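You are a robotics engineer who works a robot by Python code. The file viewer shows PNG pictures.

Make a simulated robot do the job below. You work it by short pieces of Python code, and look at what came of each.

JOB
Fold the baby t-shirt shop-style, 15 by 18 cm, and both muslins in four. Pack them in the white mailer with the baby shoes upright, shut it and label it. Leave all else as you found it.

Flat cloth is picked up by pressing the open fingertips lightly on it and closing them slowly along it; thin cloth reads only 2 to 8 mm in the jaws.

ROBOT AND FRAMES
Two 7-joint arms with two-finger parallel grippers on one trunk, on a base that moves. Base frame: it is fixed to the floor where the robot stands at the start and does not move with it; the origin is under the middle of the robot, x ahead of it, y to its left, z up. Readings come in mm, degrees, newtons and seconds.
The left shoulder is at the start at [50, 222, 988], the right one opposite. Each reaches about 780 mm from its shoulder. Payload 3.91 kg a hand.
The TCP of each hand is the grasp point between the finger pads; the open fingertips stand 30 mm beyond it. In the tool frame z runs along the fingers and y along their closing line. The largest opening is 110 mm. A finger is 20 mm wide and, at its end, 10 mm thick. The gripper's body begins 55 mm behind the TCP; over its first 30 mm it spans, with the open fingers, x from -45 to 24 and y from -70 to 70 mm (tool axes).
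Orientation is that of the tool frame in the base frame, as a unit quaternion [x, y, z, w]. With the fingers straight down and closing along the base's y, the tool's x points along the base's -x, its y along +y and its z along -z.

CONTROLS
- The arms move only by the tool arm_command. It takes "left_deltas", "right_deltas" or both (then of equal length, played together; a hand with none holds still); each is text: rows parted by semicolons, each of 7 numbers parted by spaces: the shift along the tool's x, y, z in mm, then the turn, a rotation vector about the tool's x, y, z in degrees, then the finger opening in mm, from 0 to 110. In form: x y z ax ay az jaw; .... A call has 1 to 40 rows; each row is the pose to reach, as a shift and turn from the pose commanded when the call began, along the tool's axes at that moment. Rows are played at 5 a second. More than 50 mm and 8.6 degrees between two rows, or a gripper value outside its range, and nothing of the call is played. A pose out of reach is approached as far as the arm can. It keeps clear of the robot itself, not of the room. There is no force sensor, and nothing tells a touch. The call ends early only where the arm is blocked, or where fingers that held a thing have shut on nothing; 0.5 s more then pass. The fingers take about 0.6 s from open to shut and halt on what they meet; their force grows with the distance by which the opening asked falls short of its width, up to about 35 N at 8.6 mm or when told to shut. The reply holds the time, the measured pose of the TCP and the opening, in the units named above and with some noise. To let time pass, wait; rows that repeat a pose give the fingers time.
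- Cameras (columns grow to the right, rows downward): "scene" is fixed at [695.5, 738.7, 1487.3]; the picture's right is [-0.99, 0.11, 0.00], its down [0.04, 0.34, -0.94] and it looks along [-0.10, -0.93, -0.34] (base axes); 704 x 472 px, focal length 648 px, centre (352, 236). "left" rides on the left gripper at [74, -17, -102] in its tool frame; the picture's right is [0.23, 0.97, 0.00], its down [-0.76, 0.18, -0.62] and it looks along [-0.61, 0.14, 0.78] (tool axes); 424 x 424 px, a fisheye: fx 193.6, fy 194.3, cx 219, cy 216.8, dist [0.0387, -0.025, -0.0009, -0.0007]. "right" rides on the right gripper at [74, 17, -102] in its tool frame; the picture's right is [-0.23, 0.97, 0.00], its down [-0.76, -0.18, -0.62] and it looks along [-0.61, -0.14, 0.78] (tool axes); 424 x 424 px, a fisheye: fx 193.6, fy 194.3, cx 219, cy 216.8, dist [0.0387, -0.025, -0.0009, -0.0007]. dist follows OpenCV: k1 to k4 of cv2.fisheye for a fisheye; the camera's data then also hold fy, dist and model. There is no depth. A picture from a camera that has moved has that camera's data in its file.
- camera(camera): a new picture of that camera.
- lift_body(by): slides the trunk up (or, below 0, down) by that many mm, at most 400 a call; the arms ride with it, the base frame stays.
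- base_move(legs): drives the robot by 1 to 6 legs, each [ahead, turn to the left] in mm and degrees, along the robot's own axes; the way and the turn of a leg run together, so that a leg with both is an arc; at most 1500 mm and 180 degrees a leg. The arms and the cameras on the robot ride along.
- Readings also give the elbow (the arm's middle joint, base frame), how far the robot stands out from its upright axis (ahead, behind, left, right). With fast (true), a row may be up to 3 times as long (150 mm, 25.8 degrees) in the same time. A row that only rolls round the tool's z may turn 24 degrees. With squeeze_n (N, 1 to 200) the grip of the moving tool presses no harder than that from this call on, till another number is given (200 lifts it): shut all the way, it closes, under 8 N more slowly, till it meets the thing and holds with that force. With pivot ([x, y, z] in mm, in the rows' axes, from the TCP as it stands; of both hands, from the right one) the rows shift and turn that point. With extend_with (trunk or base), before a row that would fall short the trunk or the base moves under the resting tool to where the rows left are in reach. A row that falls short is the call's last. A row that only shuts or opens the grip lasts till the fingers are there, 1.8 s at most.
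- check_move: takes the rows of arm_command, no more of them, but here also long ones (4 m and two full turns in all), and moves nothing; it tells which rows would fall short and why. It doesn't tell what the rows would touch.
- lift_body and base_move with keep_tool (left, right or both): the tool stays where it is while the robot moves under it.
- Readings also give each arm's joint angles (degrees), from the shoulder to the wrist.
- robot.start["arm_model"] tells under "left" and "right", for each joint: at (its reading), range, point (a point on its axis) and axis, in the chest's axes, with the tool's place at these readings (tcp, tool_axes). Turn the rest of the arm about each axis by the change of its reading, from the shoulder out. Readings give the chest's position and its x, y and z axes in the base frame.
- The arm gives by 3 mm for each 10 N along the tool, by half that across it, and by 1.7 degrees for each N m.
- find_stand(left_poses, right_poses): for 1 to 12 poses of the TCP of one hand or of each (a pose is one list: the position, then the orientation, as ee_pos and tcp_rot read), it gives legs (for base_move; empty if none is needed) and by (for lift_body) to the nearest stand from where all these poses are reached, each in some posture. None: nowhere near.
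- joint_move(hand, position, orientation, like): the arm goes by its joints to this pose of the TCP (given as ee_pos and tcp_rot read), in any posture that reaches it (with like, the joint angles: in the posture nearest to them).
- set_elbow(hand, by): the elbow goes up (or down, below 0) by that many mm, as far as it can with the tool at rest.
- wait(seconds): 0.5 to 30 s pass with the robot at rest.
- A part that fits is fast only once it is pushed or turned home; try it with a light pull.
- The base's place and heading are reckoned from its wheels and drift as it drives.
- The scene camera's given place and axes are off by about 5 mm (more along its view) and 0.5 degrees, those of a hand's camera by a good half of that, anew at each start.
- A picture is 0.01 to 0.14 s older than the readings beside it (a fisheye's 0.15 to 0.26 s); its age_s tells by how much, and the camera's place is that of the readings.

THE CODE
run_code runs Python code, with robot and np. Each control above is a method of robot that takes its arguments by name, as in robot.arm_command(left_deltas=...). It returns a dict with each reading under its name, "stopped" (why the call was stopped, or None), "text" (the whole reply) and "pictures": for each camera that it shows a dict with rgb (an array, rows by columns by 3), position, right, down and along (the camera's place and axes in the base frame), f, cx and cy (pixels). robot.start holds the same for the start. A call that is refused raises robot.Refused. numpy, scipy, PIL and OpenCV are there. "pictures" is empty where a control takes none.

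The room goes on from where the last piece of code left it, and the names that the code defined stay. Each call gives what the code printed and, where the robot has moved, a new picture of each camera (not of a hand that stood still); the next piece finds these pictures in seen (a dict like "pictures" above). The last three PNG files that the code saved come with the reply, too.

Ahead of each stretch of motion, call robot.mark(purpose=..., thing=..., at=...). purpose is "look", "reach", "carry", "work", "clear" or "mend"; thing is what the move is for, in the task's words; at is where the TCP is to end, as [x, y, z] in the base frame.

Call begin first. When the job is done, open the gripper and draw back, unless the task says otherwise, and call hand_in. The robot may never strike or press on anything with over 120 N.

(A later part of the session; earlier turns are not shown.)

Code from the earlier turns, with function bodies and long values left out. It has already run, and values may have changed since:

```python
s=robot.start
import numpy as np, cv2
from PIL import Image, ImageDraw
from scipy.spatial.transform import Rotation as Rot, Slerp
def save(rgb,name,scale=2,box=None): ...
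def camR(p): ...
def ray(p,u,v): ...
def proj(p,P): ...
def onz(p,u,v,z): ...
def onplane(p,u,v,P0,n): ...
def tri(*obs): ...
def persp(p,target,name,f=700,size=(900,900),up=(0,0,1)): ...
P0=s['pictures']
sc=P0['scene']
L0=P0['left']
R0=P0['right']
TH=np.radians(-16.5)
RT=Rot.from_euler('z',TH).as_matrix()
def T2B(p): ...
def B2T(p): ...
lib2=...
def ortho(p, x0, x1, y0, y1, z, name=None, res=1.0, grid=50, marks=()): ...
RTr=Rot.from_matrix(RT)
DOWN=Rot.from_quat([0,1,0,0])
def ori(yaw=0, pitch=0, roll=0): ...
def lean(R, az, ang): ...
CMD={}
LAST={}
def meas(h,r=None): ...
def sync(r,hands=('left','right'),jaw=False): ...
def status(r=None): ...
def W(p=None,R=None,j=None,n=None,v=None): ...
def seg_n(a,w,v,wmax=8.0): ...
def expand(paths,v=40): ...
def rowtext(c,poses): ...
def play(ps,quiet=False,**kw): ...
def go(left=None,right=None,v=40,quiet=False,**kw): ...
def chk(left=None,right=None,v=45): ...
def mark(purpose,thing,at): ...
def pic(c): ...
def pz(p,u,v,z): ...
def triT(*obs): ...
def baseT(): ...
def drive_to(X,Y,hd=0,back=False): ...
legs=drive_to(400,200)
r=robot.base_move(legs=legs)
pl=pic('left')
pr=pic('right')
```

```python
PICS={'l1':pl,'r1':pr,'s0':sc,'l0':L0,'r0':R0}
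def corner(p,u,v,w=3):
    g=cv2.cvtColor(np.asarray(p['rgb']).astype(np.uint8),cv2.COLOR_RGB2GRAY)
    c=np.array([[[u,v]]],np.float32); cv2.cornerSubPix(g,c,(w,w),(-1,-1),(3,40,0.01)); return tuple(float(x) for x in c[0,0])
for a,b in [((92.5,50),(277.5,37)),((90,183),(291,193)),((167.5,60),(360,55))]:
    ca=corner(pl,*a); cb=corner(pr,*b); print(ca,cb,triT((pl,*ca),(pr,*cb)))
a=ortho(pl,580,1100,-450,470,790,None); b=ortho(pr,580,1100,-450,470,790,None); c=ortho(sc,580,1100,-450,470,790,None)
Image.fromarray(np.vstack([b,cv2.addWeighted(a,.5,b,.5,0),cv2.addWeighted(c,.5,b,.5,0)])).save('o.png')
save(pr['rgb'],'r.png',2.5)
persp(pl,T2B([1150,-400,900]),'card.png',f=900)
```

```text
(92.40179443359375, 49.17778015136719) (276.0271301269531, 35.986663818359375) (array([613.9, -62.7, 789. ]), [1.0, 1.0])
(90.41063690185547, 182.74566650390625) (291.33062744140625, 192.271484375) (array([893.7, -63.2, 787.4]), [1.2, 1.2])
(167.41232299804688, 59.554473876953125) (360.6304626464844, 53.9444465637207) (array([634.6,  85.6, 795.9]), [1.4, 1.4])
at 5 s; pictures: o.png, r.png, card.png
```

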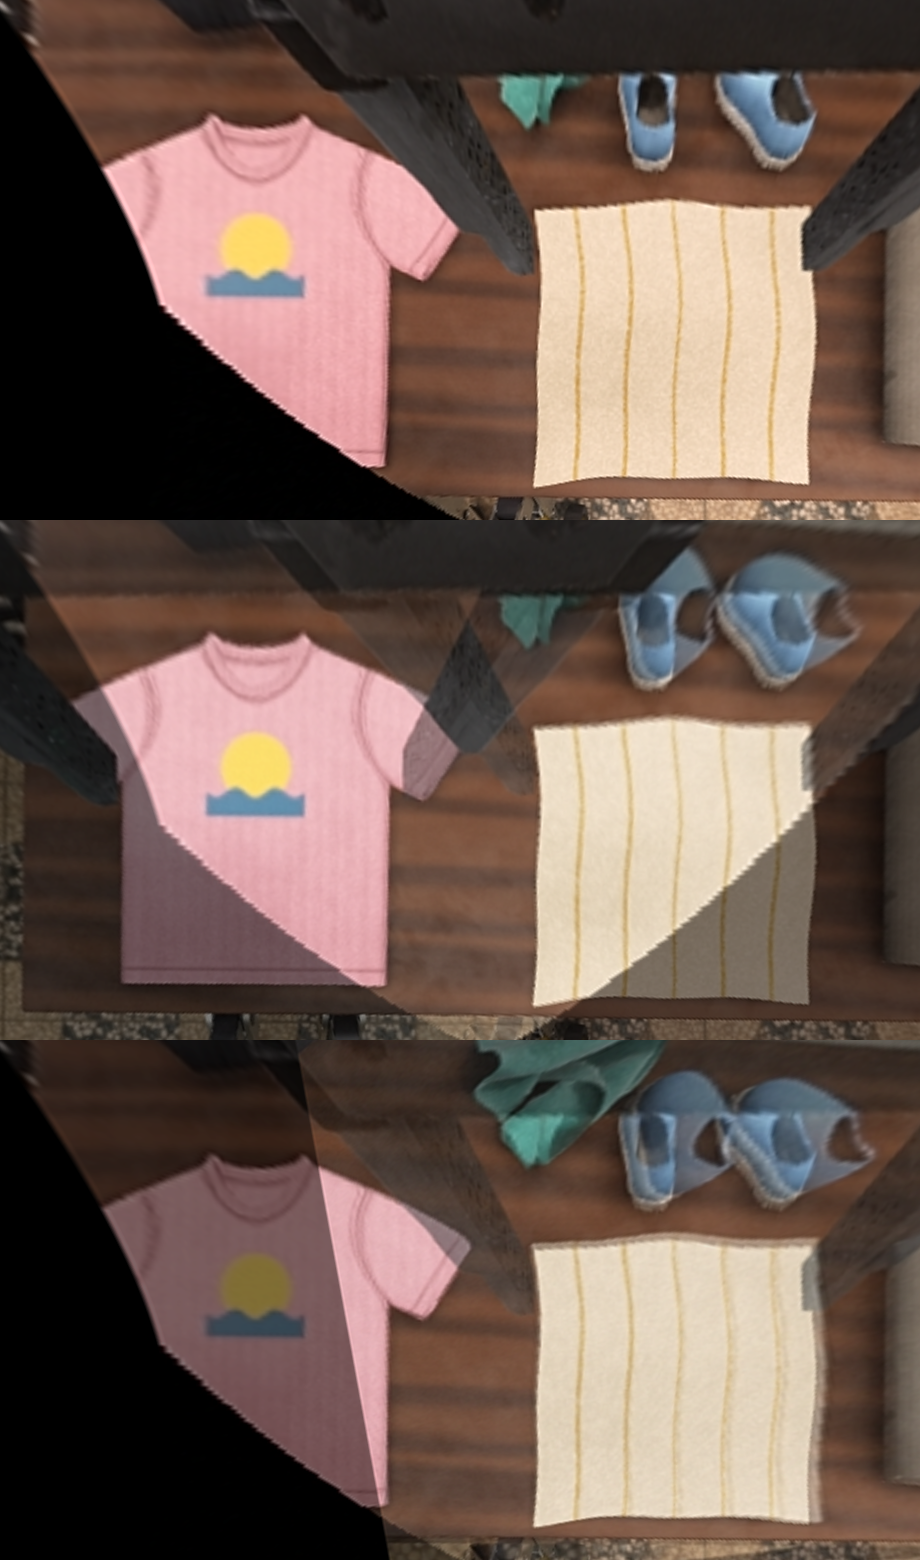

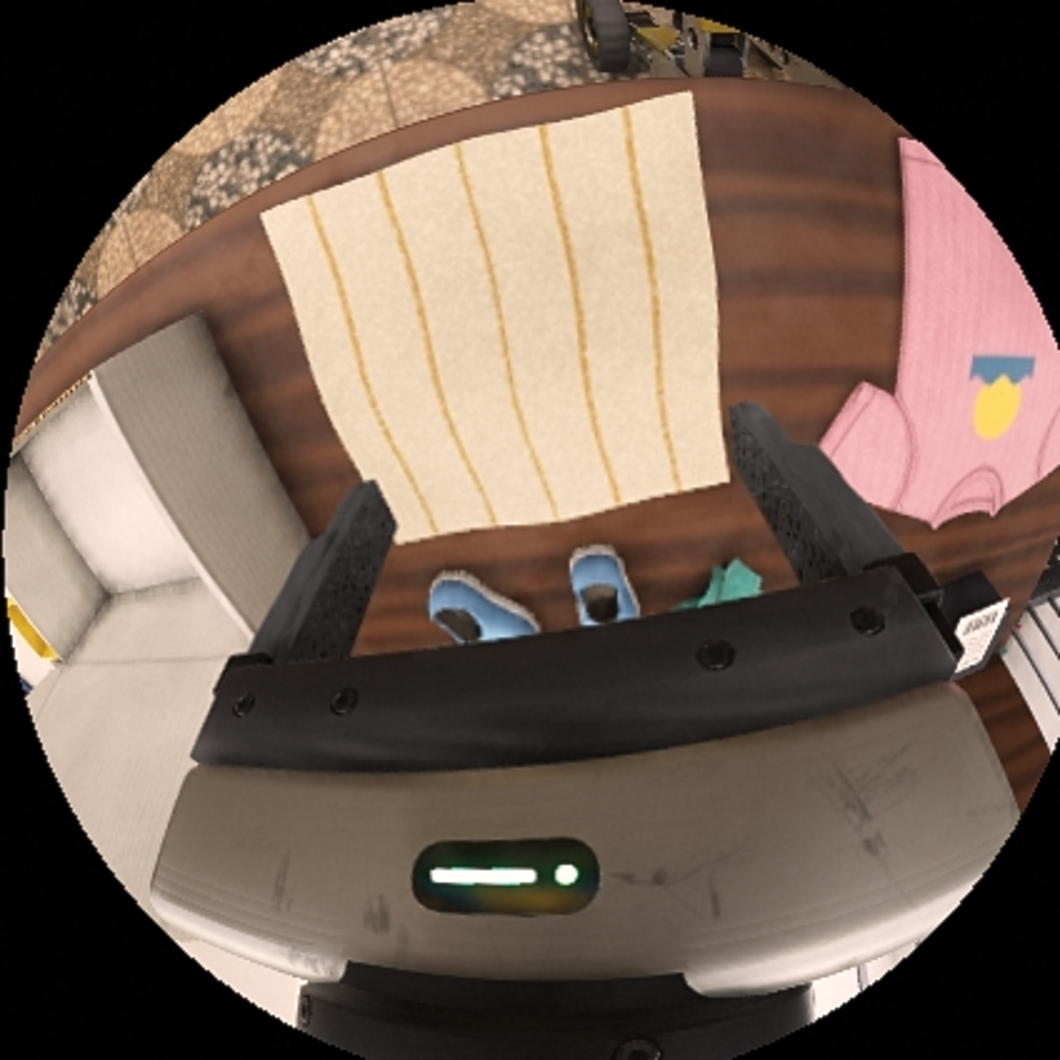

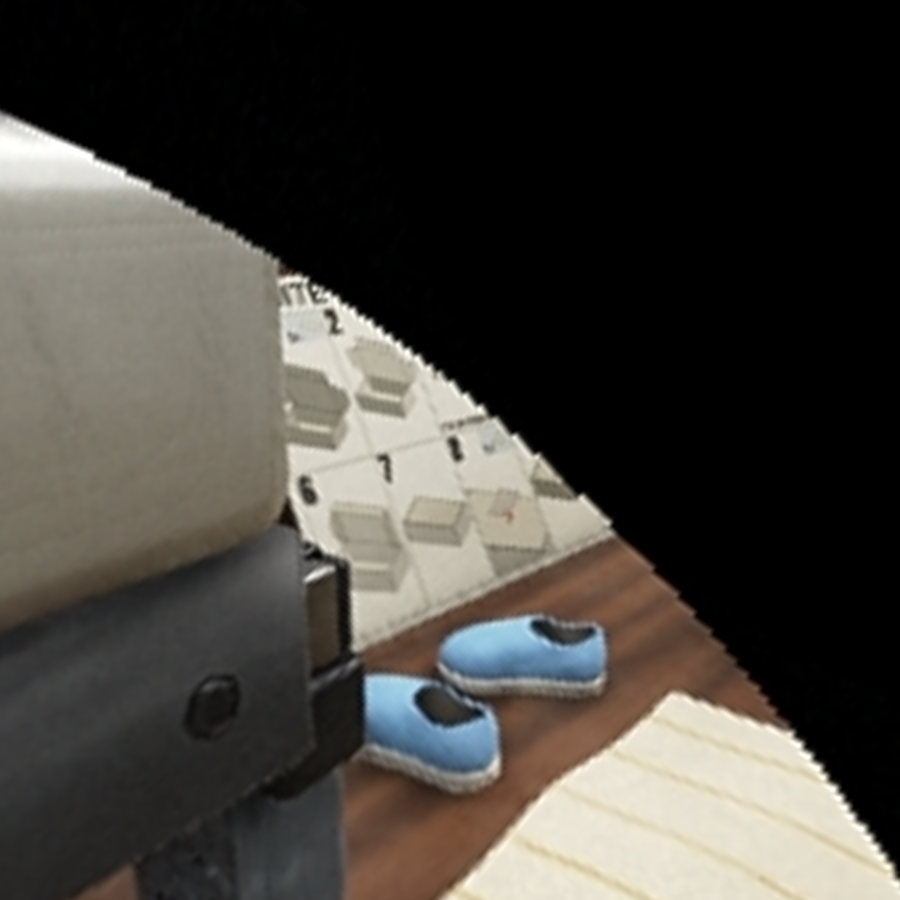

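```python
ZT=788.
mark('reach','baby t-shirt',[652,139,ZT+45])
r=robot.lift_body(by=110); sync(r); status()
pl=pic('left'); pr=pic('right'); PICS['l2']=pl; PICS['r2']=pr
ortho(pl,550,1250,-200,550,792,'o.png')
Z=ZT+30
Lp=[W([652,139,Z+15],ori(),44),W([652,139,Z]),W([652,100,Z+150]),W([652,5,Z+310]),W([652,60,Z+240]),W([652,200,Z+110]),W([652,300,Z+10])]
Rp=[W([945,139,Z+15],ori(),44),W([945,139,Z]),W([945,100,Z+150],ori(0,5)),W([945,5,Z+310],ori(0,10)),W([945,60,Z+240]),W([945,200,Z+110],ori(0,15)),W([945,300,Z+10],ori(0,20))]
chk(Lp,Rp)
```

```text
left T [ 734.6  191.1 1127.3] err [0. 0. 0.] rot err 0.0 jaw 110.1 q [124.8, 12.4, -87.4, 92.4, -55.4, 97.8, -96.7] elb [ 683.  470. 1267.]
right T [ 753.  -178.5 1106.7] err [0. 0. 0.] rot err 0.0 jaw 110.1 q [-6.2, 121.0, 22.1, 102.1, 123.4, -96.3, 21.8] elb [ 483. -272. 1255.]
t 6.7 base [392.8 199.5] hd 0.6 chest z 1098.1 stopped None
check(32 rows): left hand would fall short: row 21 (row 21: the arm would meet the robot's body; short by 23.0 mm and 0.0 degrees; another posture of the arm reaches the last pose; with extend_with the robot looks for a place from which the rows are in reach)
right hand would fall short: row 8, 9, 10, 11, 12, 13, 14, 15, 16, 17, 18, 19, 20, 21, 22, 23, 24, 25, 26, 27, 28, 29, 30, 31, 32 (row 8: joint 1, 2 at its end (1 is at the shoulder); short by 28.0 mm and 0.0 degrees; another posture of the arm reaches the last pose; with extend_with the robot looks for a place from which the rows are in reach)
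at 7 s; pictures: scene, right, left, o.png
```

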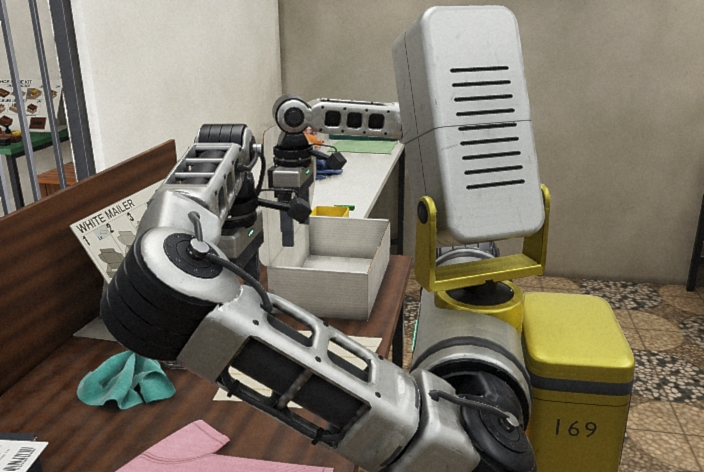

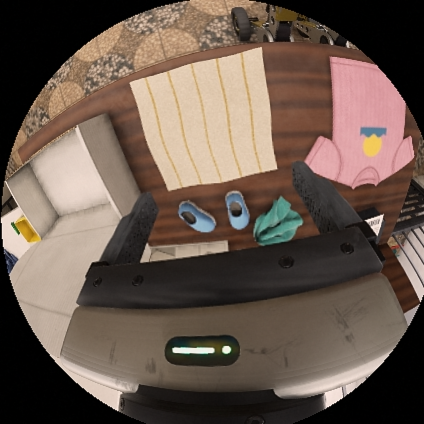

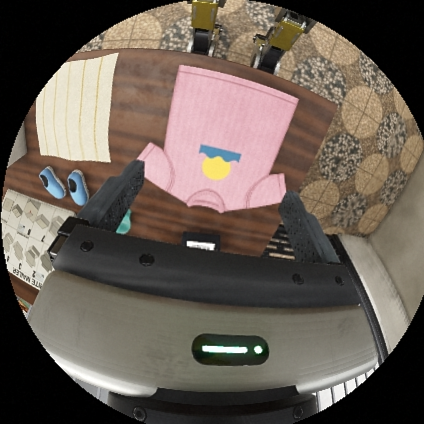

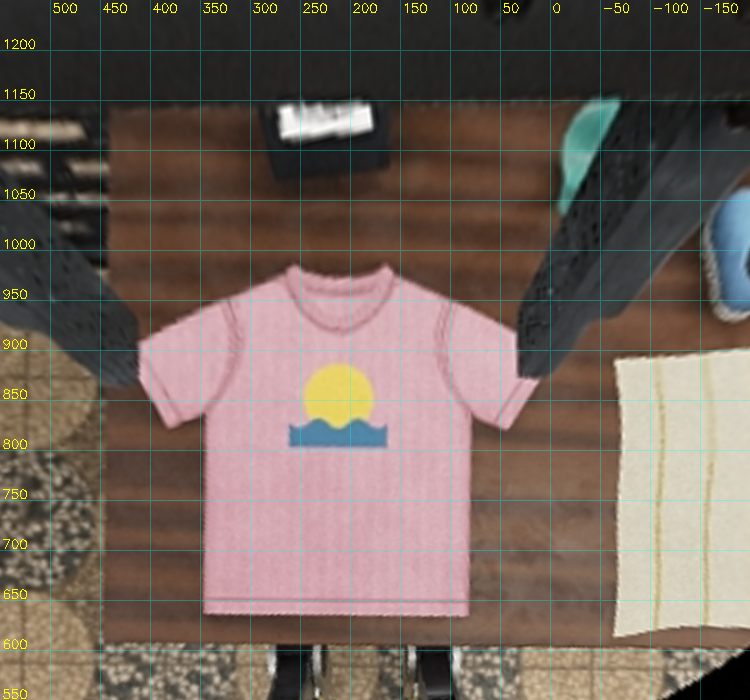

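```python
lib3=r'''
from scipy.optimize import least_squares
AM=robot.start['arm_model']
def _rod(a,t):
    K=np.array([[0,-a[2],a[1]],[a[2],0,-a[0]],[-a[1],a[0],0]]); return np.eye(3)+np.sin(t)*K+(1-np.cos(t))*K@K
_M={h:dict(at=np.array(AM[h]['at']),rng=np.array(AM[h]['range']),pt=np.array(AM[h]['point']),ax=np.array([np.array(a)/np.linalg.norm(a) for a in AM[h]['axis']]),tcp=np.array(AM[h]['tcp']),R=Rot.from_matrix(np.array(AM[h]['tool_axes']).T).as_matrix()) for h in AM}
def fk(h,q):
    m=_M[h]; R=np.eye(3); t=np.zeros(3); pts=[]; axs=[]
    for i in range(7):
        pts.append(R@m['pt'][i]+t); axs.append(R@m['ax'][i])
        Ri=_rod(m['ax'][i],np.radians(q[i]-m['at'][i])); ti=m['pt'][i]-Ri@m['pt'][i]
        t=R@ti+t; R=R@Ri
    return R@m['tcp']+t, R@m['R'], np.array(pts), np.array(axs)
def chestT(st=None):
    if st is None:
        r=LAST['r']; return B2T(r['chest position']), Rot.from_euler('z',baseT()[1],degrees=True).as_matrix()
    return np.array([st[0],st[1],st[3]],float), Rot.from_euler('z',st[2],degrees=True).as_matrix()
def ik(h,p,R,q0,st=None,it=60,center=0.0):
    c,Rc=chestT(st); pc=Rc.T@(np.array(p,float)-c); Rt=Rc.T@R.as_matrix(); q=np.array(q0,float); m=_M[h]; lo,hi=m['rng'].T
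    for k in range(it):
        t,Rq,pts,axs=fk(h,q); e=np.r_[pc-t,200*Rot.from_matrix(Rt@Rq.T).as_rotvec()]
        J=np.vstack([np.cross(axs,t-pts).T,200*axs.T])
        mid=(lo+hi)/2; u=(q-mid)/((hi-lo)/2); w=1/(1+20*np.abs(u)**12)
        Jw=J*w; Ji=w[:,None]*Jw.T@np.linalg.inv(Jw@Jw.T+25*np.eye(6))
        dq=Ji@e
        if center: dq+= (np.eye(7)-Ji@J)@(-center*np.sign(u)*np.abs(u)**5*0.3)
        n=np.abs(dq).max()
        if n>0.25: dq*=0.25/n
        q=np.clip(q+np.degrees(dq),lo+1,hi-1)
        if np.linalg.norm(e)<0.2 and (not center or n<1e-3): break
    t,Rq,pts,axs=fk(h,q); e=np.r_[pc-t,200*Rot.from_matrix(Rt@Rq.T).as_rotvec()]
    return q,np.linalg.norm(e),pts@Rc.T+c
def allik(h,p,R,st=None,n=40,center=1.0):
    rg=np.random.default_rng(0); lo,hi=_M[h]['rng'].T; out=[]
    for i in range(n):
        q,e,pts=ik(h,p,R,lo+(hi-lo)*rg.random(7),st,it=120,center=center)
        if e<2 and not any(np.abs(q-o[0]).max()<15 for o in out): out.append((q,pts[3],np.min(np.minimum(q-lo,hi-q))))
    return sorted(out,key=lambda o:-o[2])
def segdist(a,b,c,d):
    s=np.linspace(0,1,15)[:,None]; A=a+(b-a)*s; B=c+(d-c)*s
    return np.min(np.linalg.norm(A[:,None]-B[None],axis=2))
def simpath(paths,q0,st=None,show=True):
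    # paths: hand -> list of (p,R)
    q={h:np.array(q0[h],float) for h in paths}; N=len(next(iter(paths.values()))); worst=0
    for k in range(N):
        segs={}; line=''
        for h in paths:
            p,R=paths[h][k][:2]; p=np.array(p,float); q[h],e,pts=ik(h,p,R,q[h],st,it=150,center=1.0); worst=max(worst,e)
            segs[h]=[(pts[1],pts[3]),(pts[3],pts[5]),(pts[5],p-R.apply([0,0,70]))]
            line+=' %s e%.0f q%s el%s'%(h[0],e,q[h].round(0).astype(int).tolist(),pts[3].round(0).astype(int).tolist())
        if len(paths)==2: line+=' d%.0f'%min(segdist(*a,*b) for a in segs['left'] for b in segs['right'])
        if show: print(k,line)
    return worst
def qnow(h): return LAST['r'][h+'_joint angles']
def jmove(h,p,R,like=None):
    kw=dict(hand=h,position=[float(x) for x in T2B(p)],orientation=[float(x) for x in (RTr*R).as_quat()])
    if like is not None: kw['like']=[float(x) for x in like]
    r=robot.joint_move(**kw); LAST['r']=r; CMD[h]=(np.array(p,float),R,CMD[h][2]); status(r); return r
'''
open('lib3.py','w').write(lib3); exec(lib3)
for h in ('left','right'):
    t,Rq,pts,_=fk(h,qnow(h)); c,Rc=chestT(); print(Rc@t+c, CMD[h][0])
print('right far'); [print(o) for o in allik('right',[945,139,Z],ori())]
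print('left near'); [print(o) for o in allik('left',[652,139,Z],ori())]
print('right near'); [print(o) for o in allik('right',[652,291,Z],ori())]
print('left far'); [print(o) for o in allik('left',[945,291,Z],ori())]
```

```text
[ 734.7  191.2 1127.7] [ 734.6  191.1 1127.3]
[ 753.3 -178.5 1107. ] [ 753.  -178.5 1106.7]
right far
(array([  83.4,   11.3,  -97.2,   57.7,  -91. ,   79.4, -132.4]), array([ 739.2,  -56.4, 1061.6]), np.float64(34.27701320141203))
(array([ 81.5,  11.4, -93.3,  57.7,  85.6, -81.3,  47.4]), array([ 737.9,  -57. , 1053.1]), np.float64(33.69949013072531))
left near
(array([  82.3,    0.8, -102. ,  110.7,   78.5,  -81.6,  110.9]), array([ 735.4,  411.5, 1054.3]), np.float64(23.845318334352008))
(array([  84.2,    0.4, -103.4,  110.7, -100.3,   79.6,  -68.7]), array([ 736.5,  409.4, 1063.3]), np.float64(23.42247397752672))
right near
(array([  81. ,   -3.1, -100.7,  105.9,   78.4,  -82.8,  111.2]), array([ 736.7,   17.9, 1047.9]), np.float64(19.937995294846797))
(array([  82.5,   -3.4, -101.8,  106. , -100.4,   81.3,  -68.5]), array([ 737.7,   19.3, 1055.4]), np.float64(19.648888315963866))
left far
(array([  83.5,   13.7,  -97.3,   59.1,  -91. ,   79.2, -134.7]), array([ 731.7,  477.9, 1062.2]), np.float64(35.81310902895994))
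(array([ 81.5,  13.9, -93.3,  59.1,  85.6, -81.2,  45.2]), array([ 730.3,  478.7, 1053.6]), np.float64(33.78794776964763))
at 7 s; pictures: none, as the robot has not moved
```

```python
qa=np.array(qnow('right')); qb,e,_=ik('right',[930,120,Z+110],ori(),[81.5,11.4,-93.3,57.7,85.6,-81.3,47.4],center=1)
print(qb)
c,Rc=chestT()
for t in np.linspace(0,1,11):
    tt,Rq,pts,_=fk('right',qa+(qb-qa)*t); print((Rc@tt+c).round(0),(Rc@pts[3]+c).round(0),(Rc@pts[5]+c).round(0),(Rc@Rq)[:,2].round(2))
def PR(ws,R0=None):
    out=[];R=R0
    for w in ws:
        R=w['R'] if w['R'] is not None else R; out.append((w['p'],R))
    return out
simpath({'left':PR(Lp),'right':PR(Rp)},{'left':qnow('left'),'right':qb})
```

```text
[  98.5   17.8 -100.6   69.1  100.4  -85.5   50.7]
[ 753. -178. 1107.] [ 484. -272. 1255.] [ 754. -178. 1297.] [-0. -0. -1.]
[ 749. -225. 1078.] [ 460. -298. 1208.] [ 739. -255. 1266.] [ 0.1  0.2 -1. ]
[ 753. -247. 1034.] [ 454. -314. 1154.] [ 737. -305. 1214.] [ 0.1  0.3 -0.9]
[ 769. -240.  985.] [ 468. -318. 1102.] [ 752. -324. 1154.] [ 0.1  0.4 -0.9]
[ 795. -206.  941.] [ 499. -311. 1058.] [ 785. -310. 1099.] [ 0.1  0.6 -0.8]
[ 827. -152.  909.] [ 543. -294. 1028.] [ 829. -267. 1060.] [-0.   0.6 -0.8]
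[856. -85. 892.] [ 594. -267. 1017.] [ 873. -200. 1043.] [-0.1  0.6 -0.8]
[879. -17. 888.] [ 644. -231. 1025.] [ 909. -119. 1045.] [-0.2  0.5 -0.8]
[896.  44. 893.] [ 688. -188. 1050.] [ 931.  -33. 1063.] [-0.2  0.4 -0.9]
[911.  91. 906.] [ 718. -141. 1089.] [ 937.   48. 1089.] [-0.1  0.2 -1. ]
[930. 120. 928.] [ 733.  -90. 1137.] [ 930.  120. 1118.] [ 0.  0. -1.]
0  l e0 q[88, 0, -103, 112, -97, 79, -68] el[738, 408, 1081] r e0 q[84, 12, -94, 59, 88, -82, 48] el[739, -59, 1064] d193
1  l e0 q[84, 0, -104, 111, -100, 79, -69] el[737, 409, 1065] r e0 q[81, 11, -93, 58, 86, -81, 47] el[738, -57, 1053] d194
2  l e0 q[111, -6, -94, 104, -70, 79, -73] el[716, 378, 1204] r e0 q[103, 21, -101, 70, 100, -85, 49] el[725, -105, 1159] d175
3  l e25 q[135, -19, -88, 67, -47, 90, -89] el[636, 309, 1292] r e0 q[126, 28, -111, 65, 114, -93, 34] el[671, -141, 1251] d120
4  l e0 q[127, -11, -91, 89, -54, 83, -83] el[672, 348, 1270] r e0 q[116, 26, -104, 73, 106, -88, 45] el[697, -131, 1214] d157
5  l e0 q[107, 13, -99, 124, -79, 76, -72] el[722, 472, 1183] r e0 q[95, 9, -95, 70, 83, -80, 63] el[742, -44, 1122] d206
6  l e1 q[84, 35, -104, 136, -106, 81, -78] el[692, 581, 1066] r e0 q[78, -11, -89, 50, 61, -75, 65] el[727, 57, 1038] d192
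at 7 s; pictures: none, as the robot has not moved
```

```python
mark('reach','baby t-shirt',[945,138,Z+20])
jmove('right',[930,120,Z+110],ori(),like=qb)
Lp=[W([652,138,Z+20],ori(),44),W([652,138,Z]),W([652,100,Z+150],ori(0,0,-10)),W([652,15,Z+305],ori(0,0,-28)),W([652,70,Z+240],ori(0,0,-20)),W([652,200,Z+110],ori(0,0,-10)),W([652,295,Z+10],ori(0,0,-10))]
Rp=[W([945,138,Z+20],ori(),44),W([945,138,Z]),W([945,100,Z+150],ori(0,5)),W([945,15,Z+305],ori(0,10)),W([945,70,Z+240]),W([945,200,Z+110],ori(0,15)),W([945,295,Z+10],ori(0,20))]
r=chk(Lp,Rp)
```

```text
left T [ 734.6  191.2 1128.1] err [0.1 0.1 0.8] rot err 0.1 jaw 110.1 q [125.1, 12.4, -87.6, 92.2, -55.1, 97.7, -96.9] elb [ 681.  471. 1268.]
right T [930.2 119.5 927.9] err [ 0.2 -0.5 -0.1] rot err 0.1 jaw 110.1 q [96.5, 18.1, -97.1, 68.9, 97.6, -87.5, 50.8] elb [ 733.  -92. 1128.]
t 10.9 base [392.8 199.5] hd 0.6 chest z 1097.7 stopped None
check(27 rows): every row is in reach
at 11 s; pictures: scene, right
```

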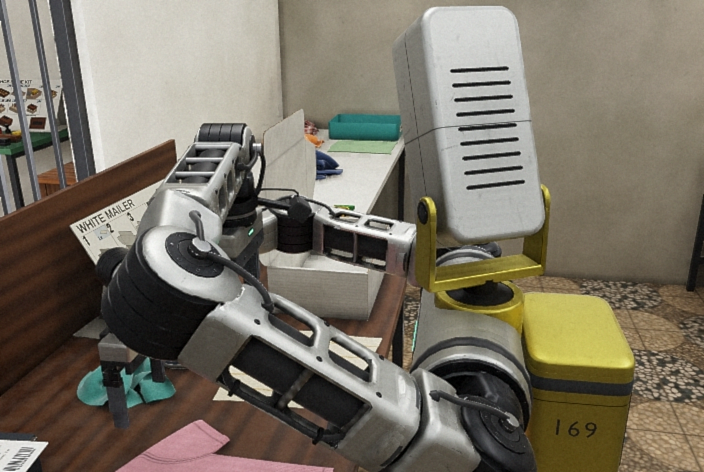

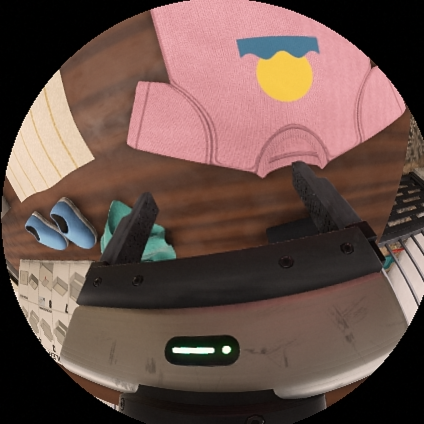

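```python
pr=pic('right'); PICS['r3']=pr
ortho(pr,700,1100,-150,400,791,'o.png',res=0.5)
mark('reach','baby t-shirt',[945,138,Z+15])
r=go([W([652,138,Z+15],ori(),44)],[W([945,138,Z+15],ori(),44)])
pl=pic('left'); pr=pic('right'); PICS['l4']=pl; PICS['r4']=pr
save(pl['rgb'],'l.png',2); save(pr['rgb'],'r.png',2)
```

```text
NOTE ["left joints allow a turn about the tool's z of: [100.0, -240.0]", "right joints allow a turn about the tool's z of: [120.0, -220.0]"]
left T [651.7 138.1 833.8] err [-0.3  0.1  0.8] rot err 0.3 jaw 43.5 q [101.7, -4.7, -112.9, 111.4, -87.2, 63.9, -67.4] elb [ 732.  384. 1151.]
right T [944.6 138.  832.8] err [-0.4 -0.  -0.2] rot err 0.2 jaw 44.0 q [86.4, 11.6, -99.9, 59.0, 92.3, -79.2, 48.2] elb [ 740.  -58. 1076.]
t 13.0 base [392.8 199.5] hd 0.6 chest z 1098.3 stopped None
at 13 s; pictures: scene, right, left, o.png, l.png, r.png
```

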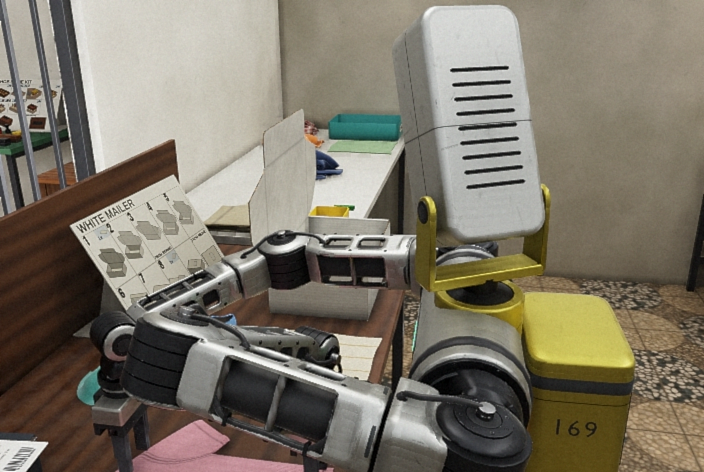

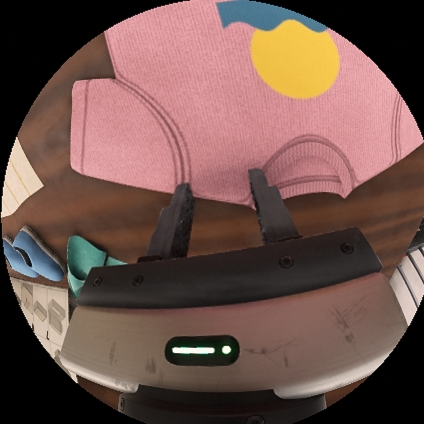

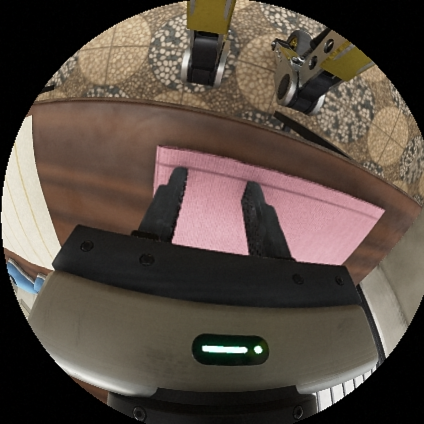

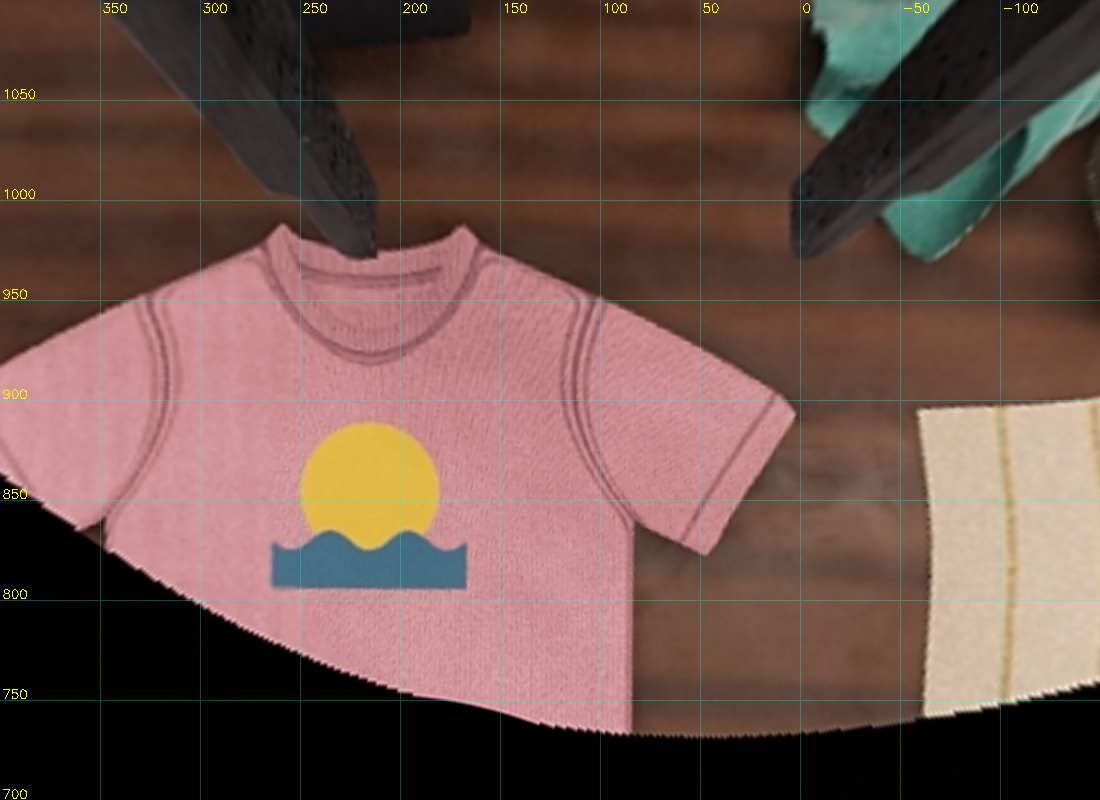

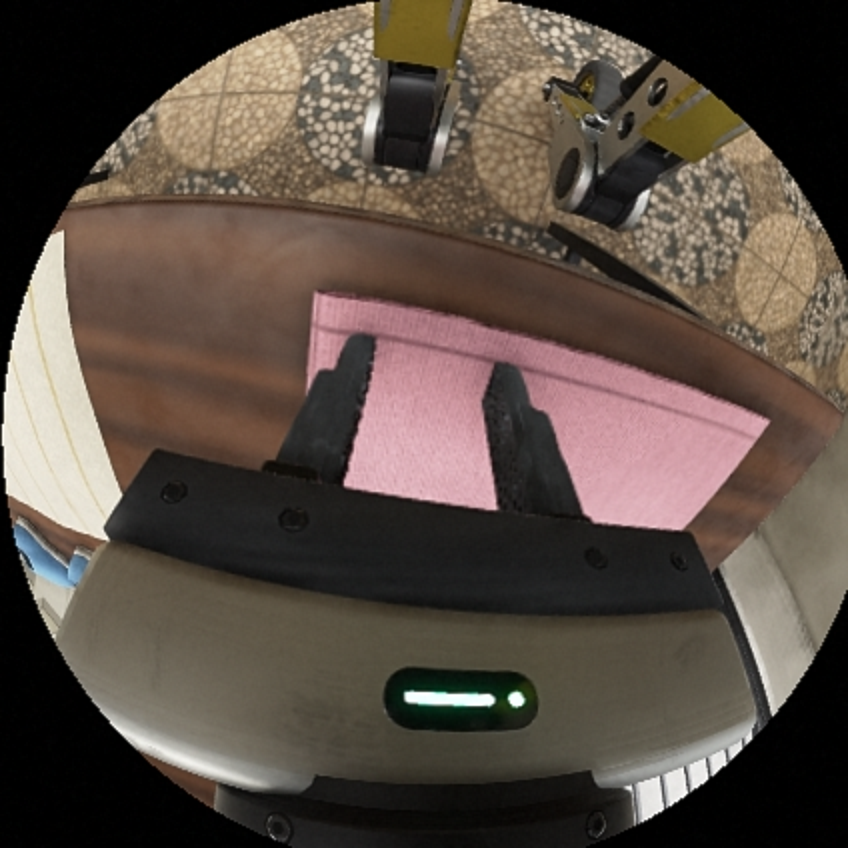

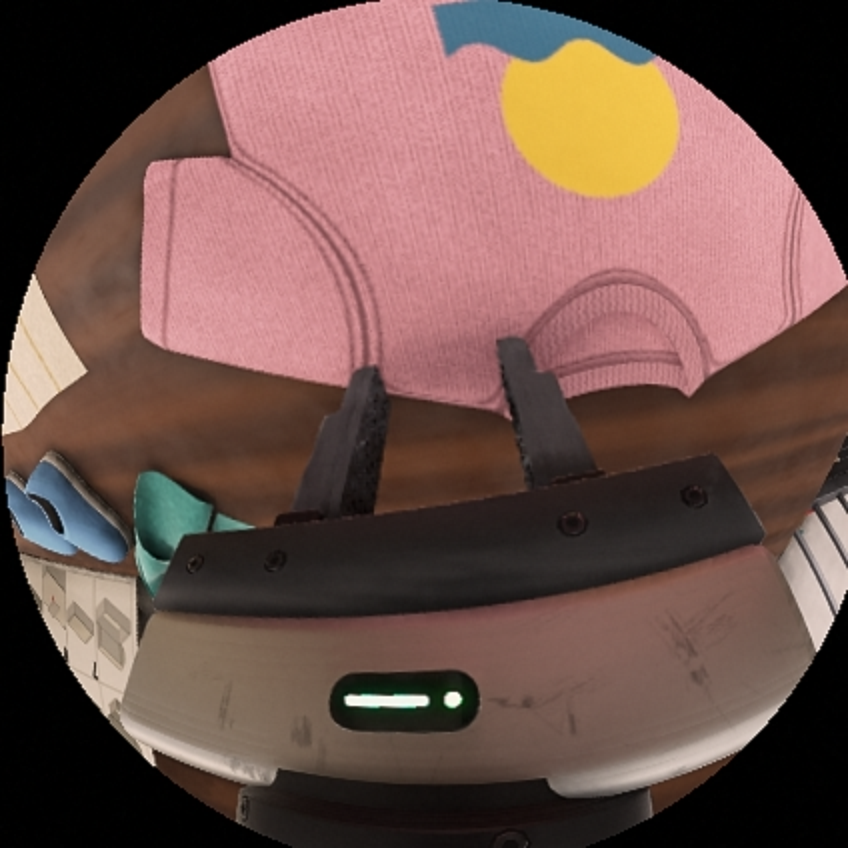

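```python
def touch(hs,z0,step=2.5,zmin=None,thr=1.3,show=True):
    # lower hands until each lags behind its command by thr mm
    base={h:meas(h)[0][2]-CMD[h][0][2] for h in hs}; act=list(hs); z={h:(z0[h] if isinstance(z0,dict) else z0) for h in hs}; res={}
    while act:
        go(**{h:[W([CMD[h][0][0],CMD[h][0][1],z[h]],v=15)] for h in act},quiet=True)
        for h in list(act):
            m=meas(h)[0]; e=m[2]-CMD[h][0][2]
            if show: print(h,'cmd %.1f meas %.1f lag %.1f'%(z[h],m[2],e),m.round(1))
            if e-max(0,min(base[h],0.6))>thr or (zmin is not None and z[h]-step<zmin): act.remove(h); res[h]=m[2]
            else: z[h]-=step
    return res
mark('reach','baby t-shirt',[945,138,Z])
print(touch(['left','right'],Z+5,zmin=Z-8))
status()
```

```text
NOTE ["left joints allow a turn about the tool's z of: [100.0, -240.0]", "right joints allow a turn about the tool's z of: [120.0, -220.0]"]
left cmd 823.0 meas 823.7 lag 0.7 [652.  138.2 823.7]
right cmd 823.0 meas 822.8 lag -0.2 [944.9 137.6 822.8]
NOTE ["left joints allow a turn about the tool's z of: [100.0, -240.0]", "right joints allow a turn about the tool's z of: [120.0, -220.0]"]
left cmd 820.5 meas 821.6 lag 1.1 [651.9 138.1 821.6]
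right cmd 820.5 meas 820.8 lag 0.3 [944.9 137.5 820.8]
NOTE ["left joints allow a turn about the tool's z of: [100.0, -240.0]", "right joints allow a turn about the tool's z of: [120.0, -220.0]"]
left cmd 818.0 meas 819.0 lag 1.0 [652.  138.2 819. ]
right cmd 818.0 meas 817.7 lag -0.3 [944.9 137.5 817.7]
NOTE ["left joints allow a turn about the tool's z of: [100.0, -240.0]", "right joints allow a turn about the tool's z of: [120.0, -220.0]"]
left cmd 815.5 meas 816.5 lag 1.0 [652.1 138.1 816.5]
right cmd 815.5 meas 815.5 lag 0.0 [944.9 137.4 815.5]
NOTE ["left joints allow a turn about the tool's z of: [100.0, -240.0]", "right joints allow a turn about the tool's z of: [120.0, -220.0]"]
left cmd 813.0 meas 814.1 lag 1.1 [652.2 138.  814.1]
right cmd 813.0 meas 813.1 lag 0.1 [944.8 137.5 813.1]
NOTE ["left joints allow a turn about the tool's z of: [100.0, -240.0]", "right joints allow a turn about the tool's z of: [120.0, -220.0]"]
left cmd 810.5 meas 812.9 lag 2.4 [652.  137.9 812.9]
right cmd 810.5 meas 812.0 lag 1.5 [944.6 137.6 812. ]
{'left': np.float64(812.9), 'right': np.float64(812.0)}
left T [652.  137.9 812.9] err [-0.  -0.1  2.4] rot err 0.2 jaw 43.5 q [99.3, -5.7, -115.5, 110.1, -90.0, 62.2, -66.8] elb [ 733.  380. 1138.]
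right T [944.6 137.6 812. ] err [-0.4 -0.4  1.5] rot err 0.3 jaw 44.0 q [84.1, 11.0, -100.2, 57.4, 91.1, -77.4, 47.6] elb [ 739.  -55. 1064.]
t 16.1 base [392.8 199.5] hd 0.6 chest z 1098.5 stopped None
at 16 s; pictures: scene, right, left
```

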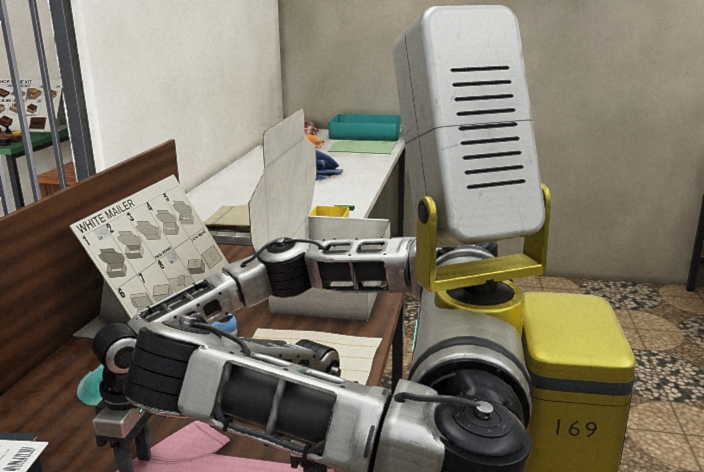

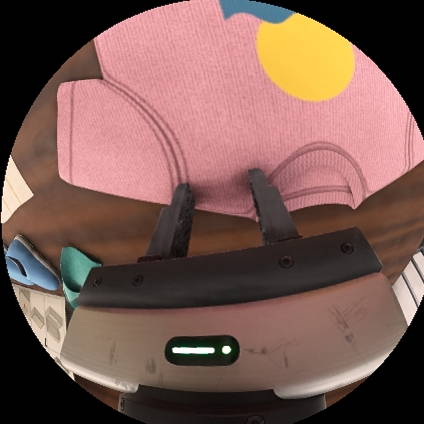

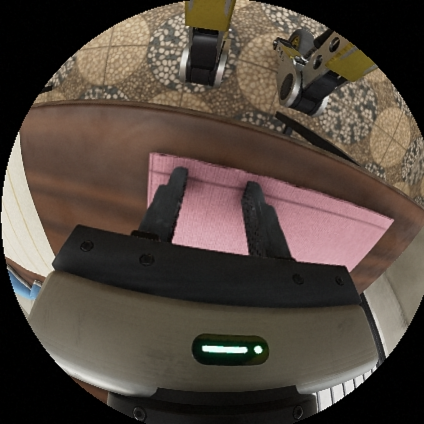

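```python
lib2b=open('lib2.py').read().replace("if extra: print('NOTE',extra)","extra=[l for l in extra if 'joints allow' not in l]\n        if extra: print('NOTE',extra)")
open('lib2.py','w').write(lib2b)
_c,_l=CMD,LAST; exec(lib2b); CMD,LAST=_c,_l
ZC=812.
mark('work','baby t-shirt',[945,138,810])
r=go([W([652,138,810],j=0,n=8),W(n=2)],[W([945,138,810],j=0,n=8),W(n=2)])
pl=pic('left'); pr=pic('right')
def two(a,b,name='lr.png',sc=2,box=None):
    ims=[Image.fromarray(np.asarray(x['rgb']).astype(np.uint8)) for x in (a,b)]
    if box: ims=[i.crop(box) for i in ims]
    ims=[np.array(i.resize((int(i.width*sc),int(i.height*sc)),Image.BICUBIC)) for i in ims]
    Image.fromarray(np.hstack(ims)).save(name)
two(pl,pr,sc=3,box=(90,80,350,280))
```

```text
left T [651.9 137.6 812.9] err [-0.1 -0.4  2.9] rot err 0.2 jaw 3.8 q [99.2, -5.6, -115.5, 110.0, -89.9, 62.3, -67.3] elb [ 733.  380. 1137.]
right T [944.7 138.1 812. ] err [-0.3  0.1  2. ] rot err 0.4 jaw 3.8 q [83.9, 11.1, -99.9, 57.3, 91.1, -77.3, 47.3] elb [ 739.  -55. 1064.]
t 19.9 base [392.8 199.5] hd 0.6 chest z 1098.4 stopped None
at 20 s; pictures: scene, right, left, lr.png
```

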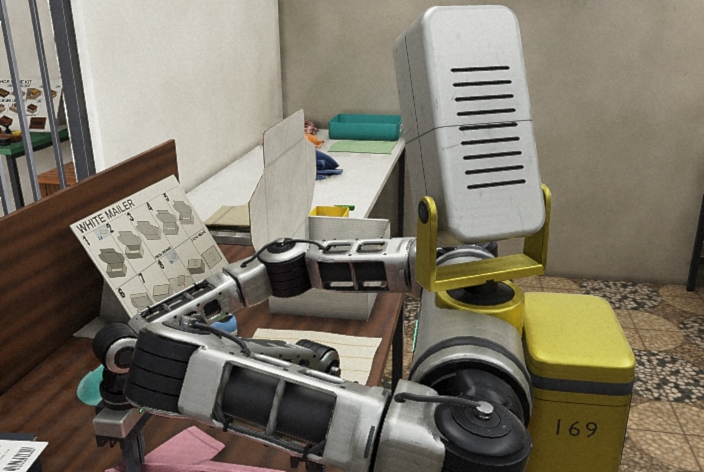

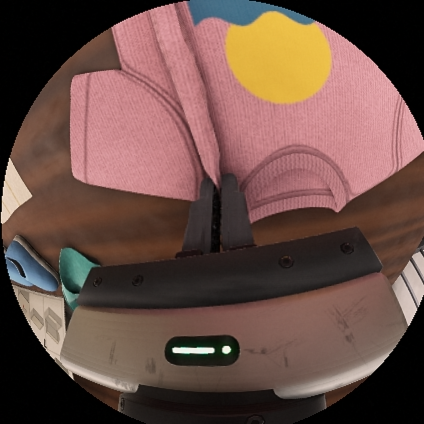

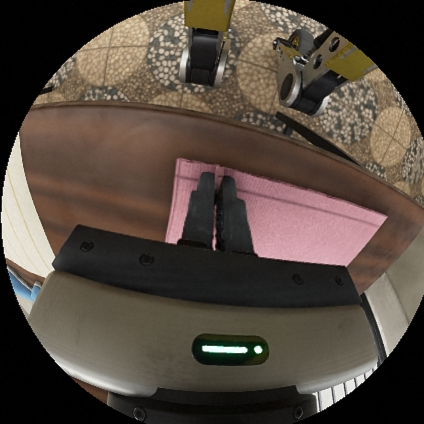

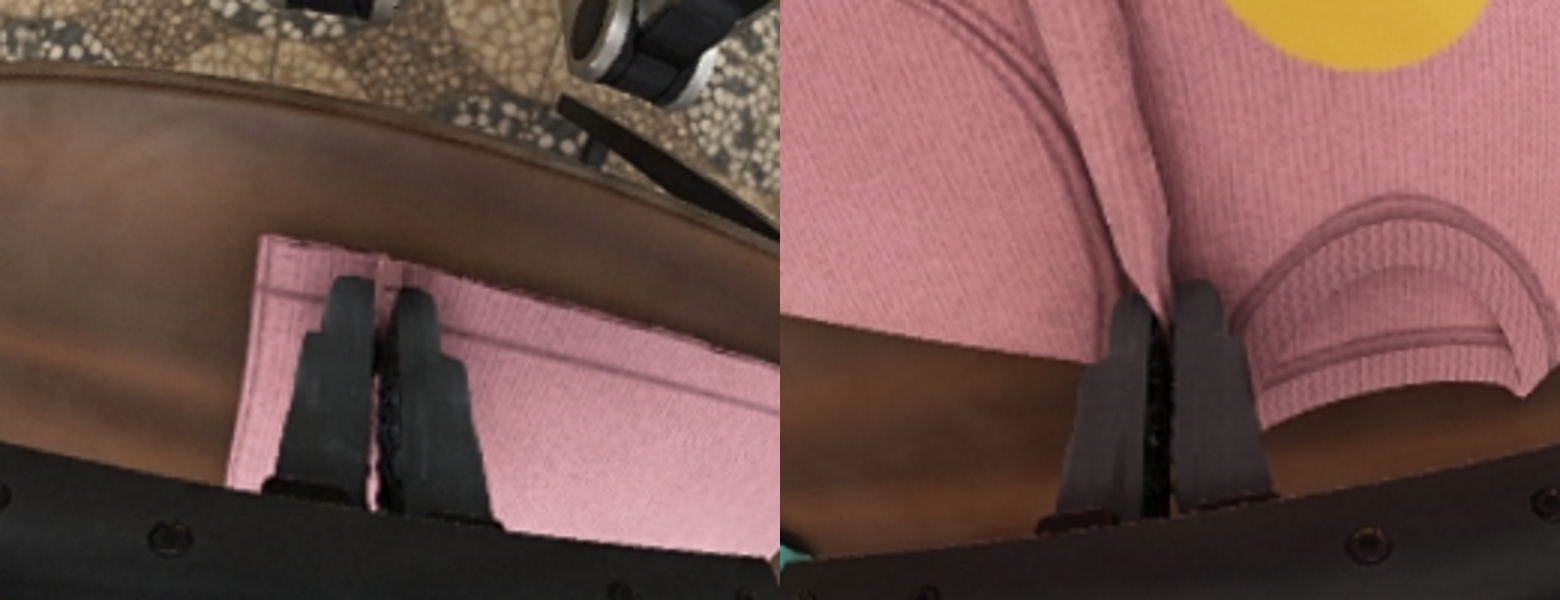

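```python
Z=ZC
mark('work','baby t-shirt',[945,20,Z+295])
Lp=[W([652,132,Z+40],ori(),v=20),W([652,100,Z+150],ori(0,0,-10)),W([652,20,Z+295],ori(0,0,-28)),W(n=3)]
Rp=[W([945,132,Z+40],ori(),v=20),W([945,100,Z+150],ori(0,3)),W([945,20,Z+295],ori(0,8)),W(n=3)]
r=go(Lp,Rp,v=30)
pl=pic('left'); pr=pic('right'); two(pl,pr)
```

```text
left T [ 651.8   20.7 1108.5] err [-0.2  0.7  1.5] rot err 0.3 jaw 3.8 q [116.7, -3.2, -77.7, 96.7, -68.9, 69.5, -75.3] elb [ 703.  390. 1235.]
right T [ 944.4   19.2 1106.8] err [-0.6 -0.8 -0.2] rot err 0.2 jaw 3.8 q [113.0, 28.3, -90.8, 65.6, 99.5, -101.3, 38.6] elb [ 697. -141. 1204.]
t 23.2 base [392.8 199.5] hd 0.6 chest z 1098.2 stopped None
at 23 s; pictures: scene, right, left, lr.png
```

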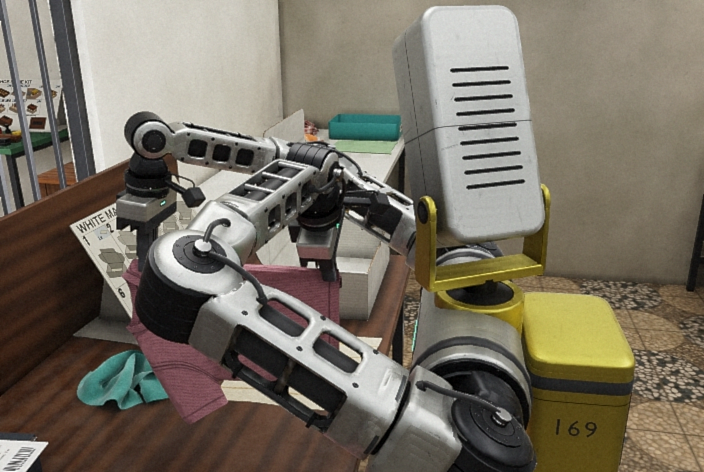

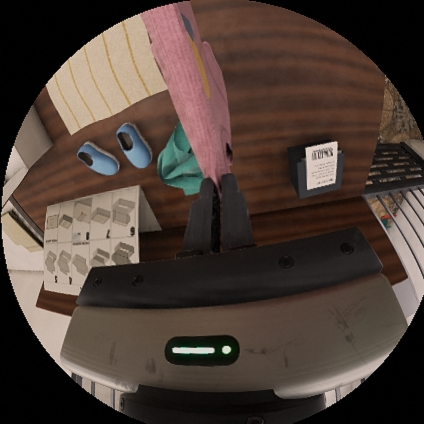

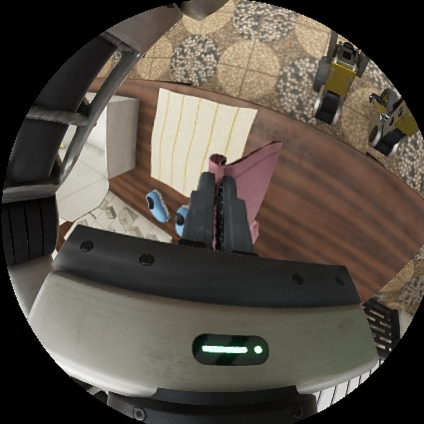

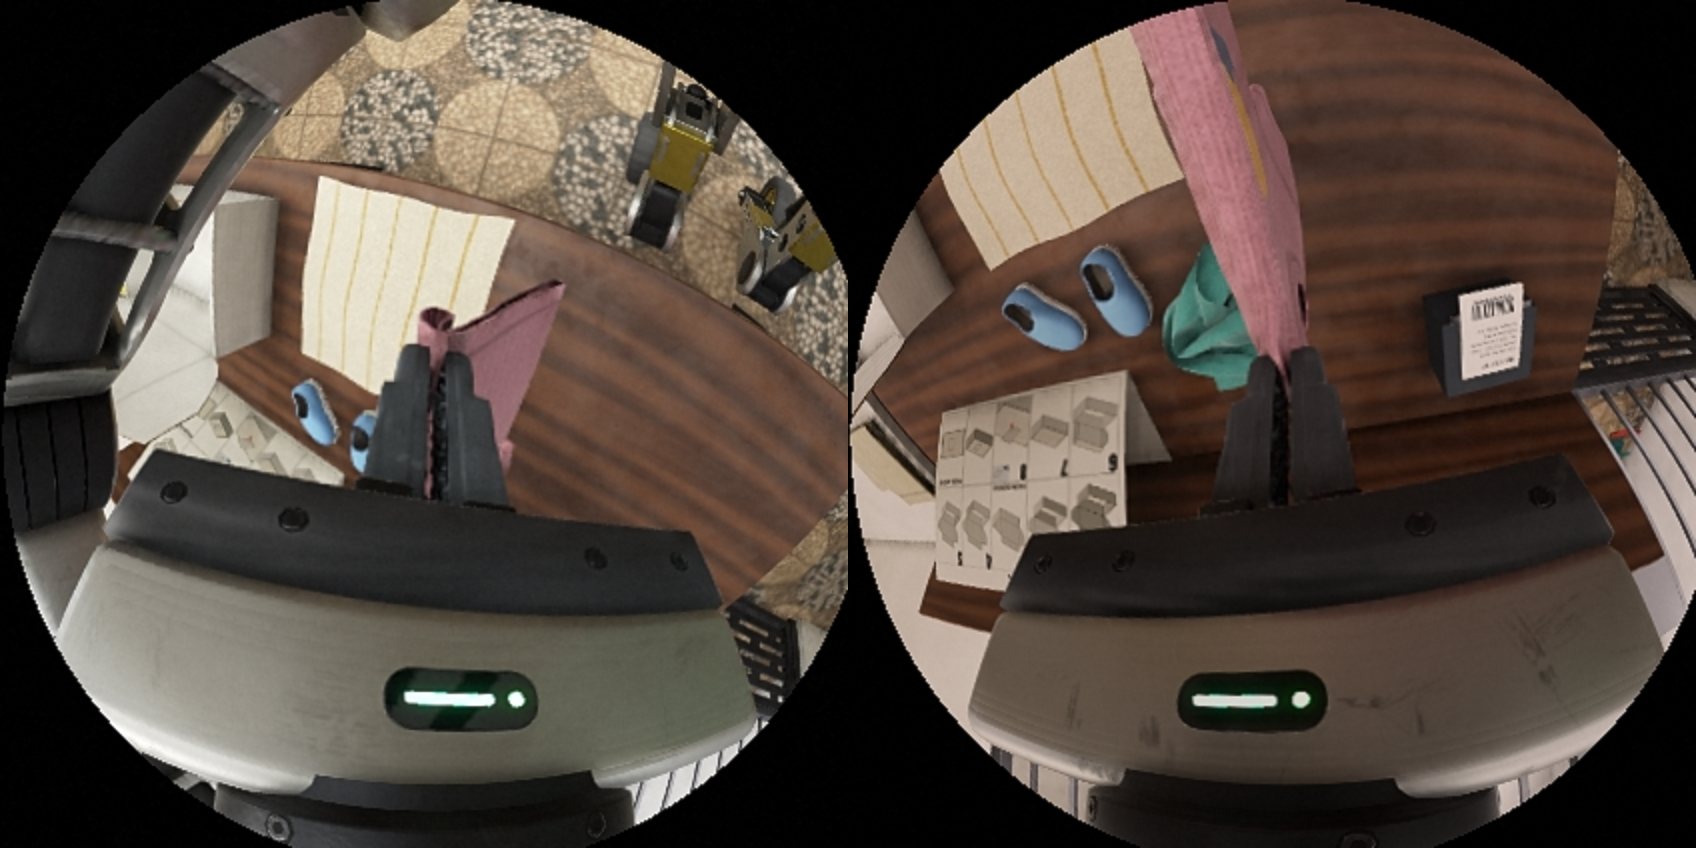

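```python
PICS['l5']=pl; PICS['r5']=pr
s5=pic('scene'); print(B2T(onplane(s5,190,421,T2B([900,20,0]),T2B([0,1,0]))))
def PW(p,R,j=None,n=None,v=None,L=20):
    # p: where the pinch point would put the TCP of an upright hand
    return W(np.array(p,float)-[0,0,L]-R.apply([0,0,L]),R,j,n,v)
Lp=[PW([652,65,Z+265],ori(0,0,-22)),PW([652,210,Z+112],ori(0,0,-12)),PW([652,285,Z+35],ori(0,0,-12)),PW([652,303,Z+12],ori(0,0,-12))]
Rp=[PW([945,65,Z+265],ori(0,8)),PW([945,210,Z+112],ori(0,13)),PW([945,285,Z+35],ori(0,19)),PW([945,303,Z+12],ori(0,20))]
r=chk(Lp,Rp)
if 'every row' in r['text']:
    mark('work','baby t-shirt',[945,303,Z+12])
    r=go(Lp,Rp,v=25)
    pl=pic('left'); pr=pic('right'); two(pl,pr)
```

```text
[904.2  20.  799.1]
check(11 rows): every row is in reach
left T [652.3 307.2 824.5] err [0.3 0.1 0.9] rot err 0.1 jaw 3.8 q [95.4, 43.4, -118.4, 139.3, -108.5, 59.2, -82.2] elb [ 667.  618. 1109.]
right T [937.3 302.9 822.7] err [-0.9 -0.1 -0.1] rot err 0.2 jaw 3.8 q [85.8, -11.6, -106.0, 51.8, 76.7, -67.6, 70.1] elb [ 731.   61. 1071.]
t 29.2 base [392.8 199.5] hd 0.6 chest z 1097.2 stopped None
at 29 s; pictures: scene, right, left, lr.png
```

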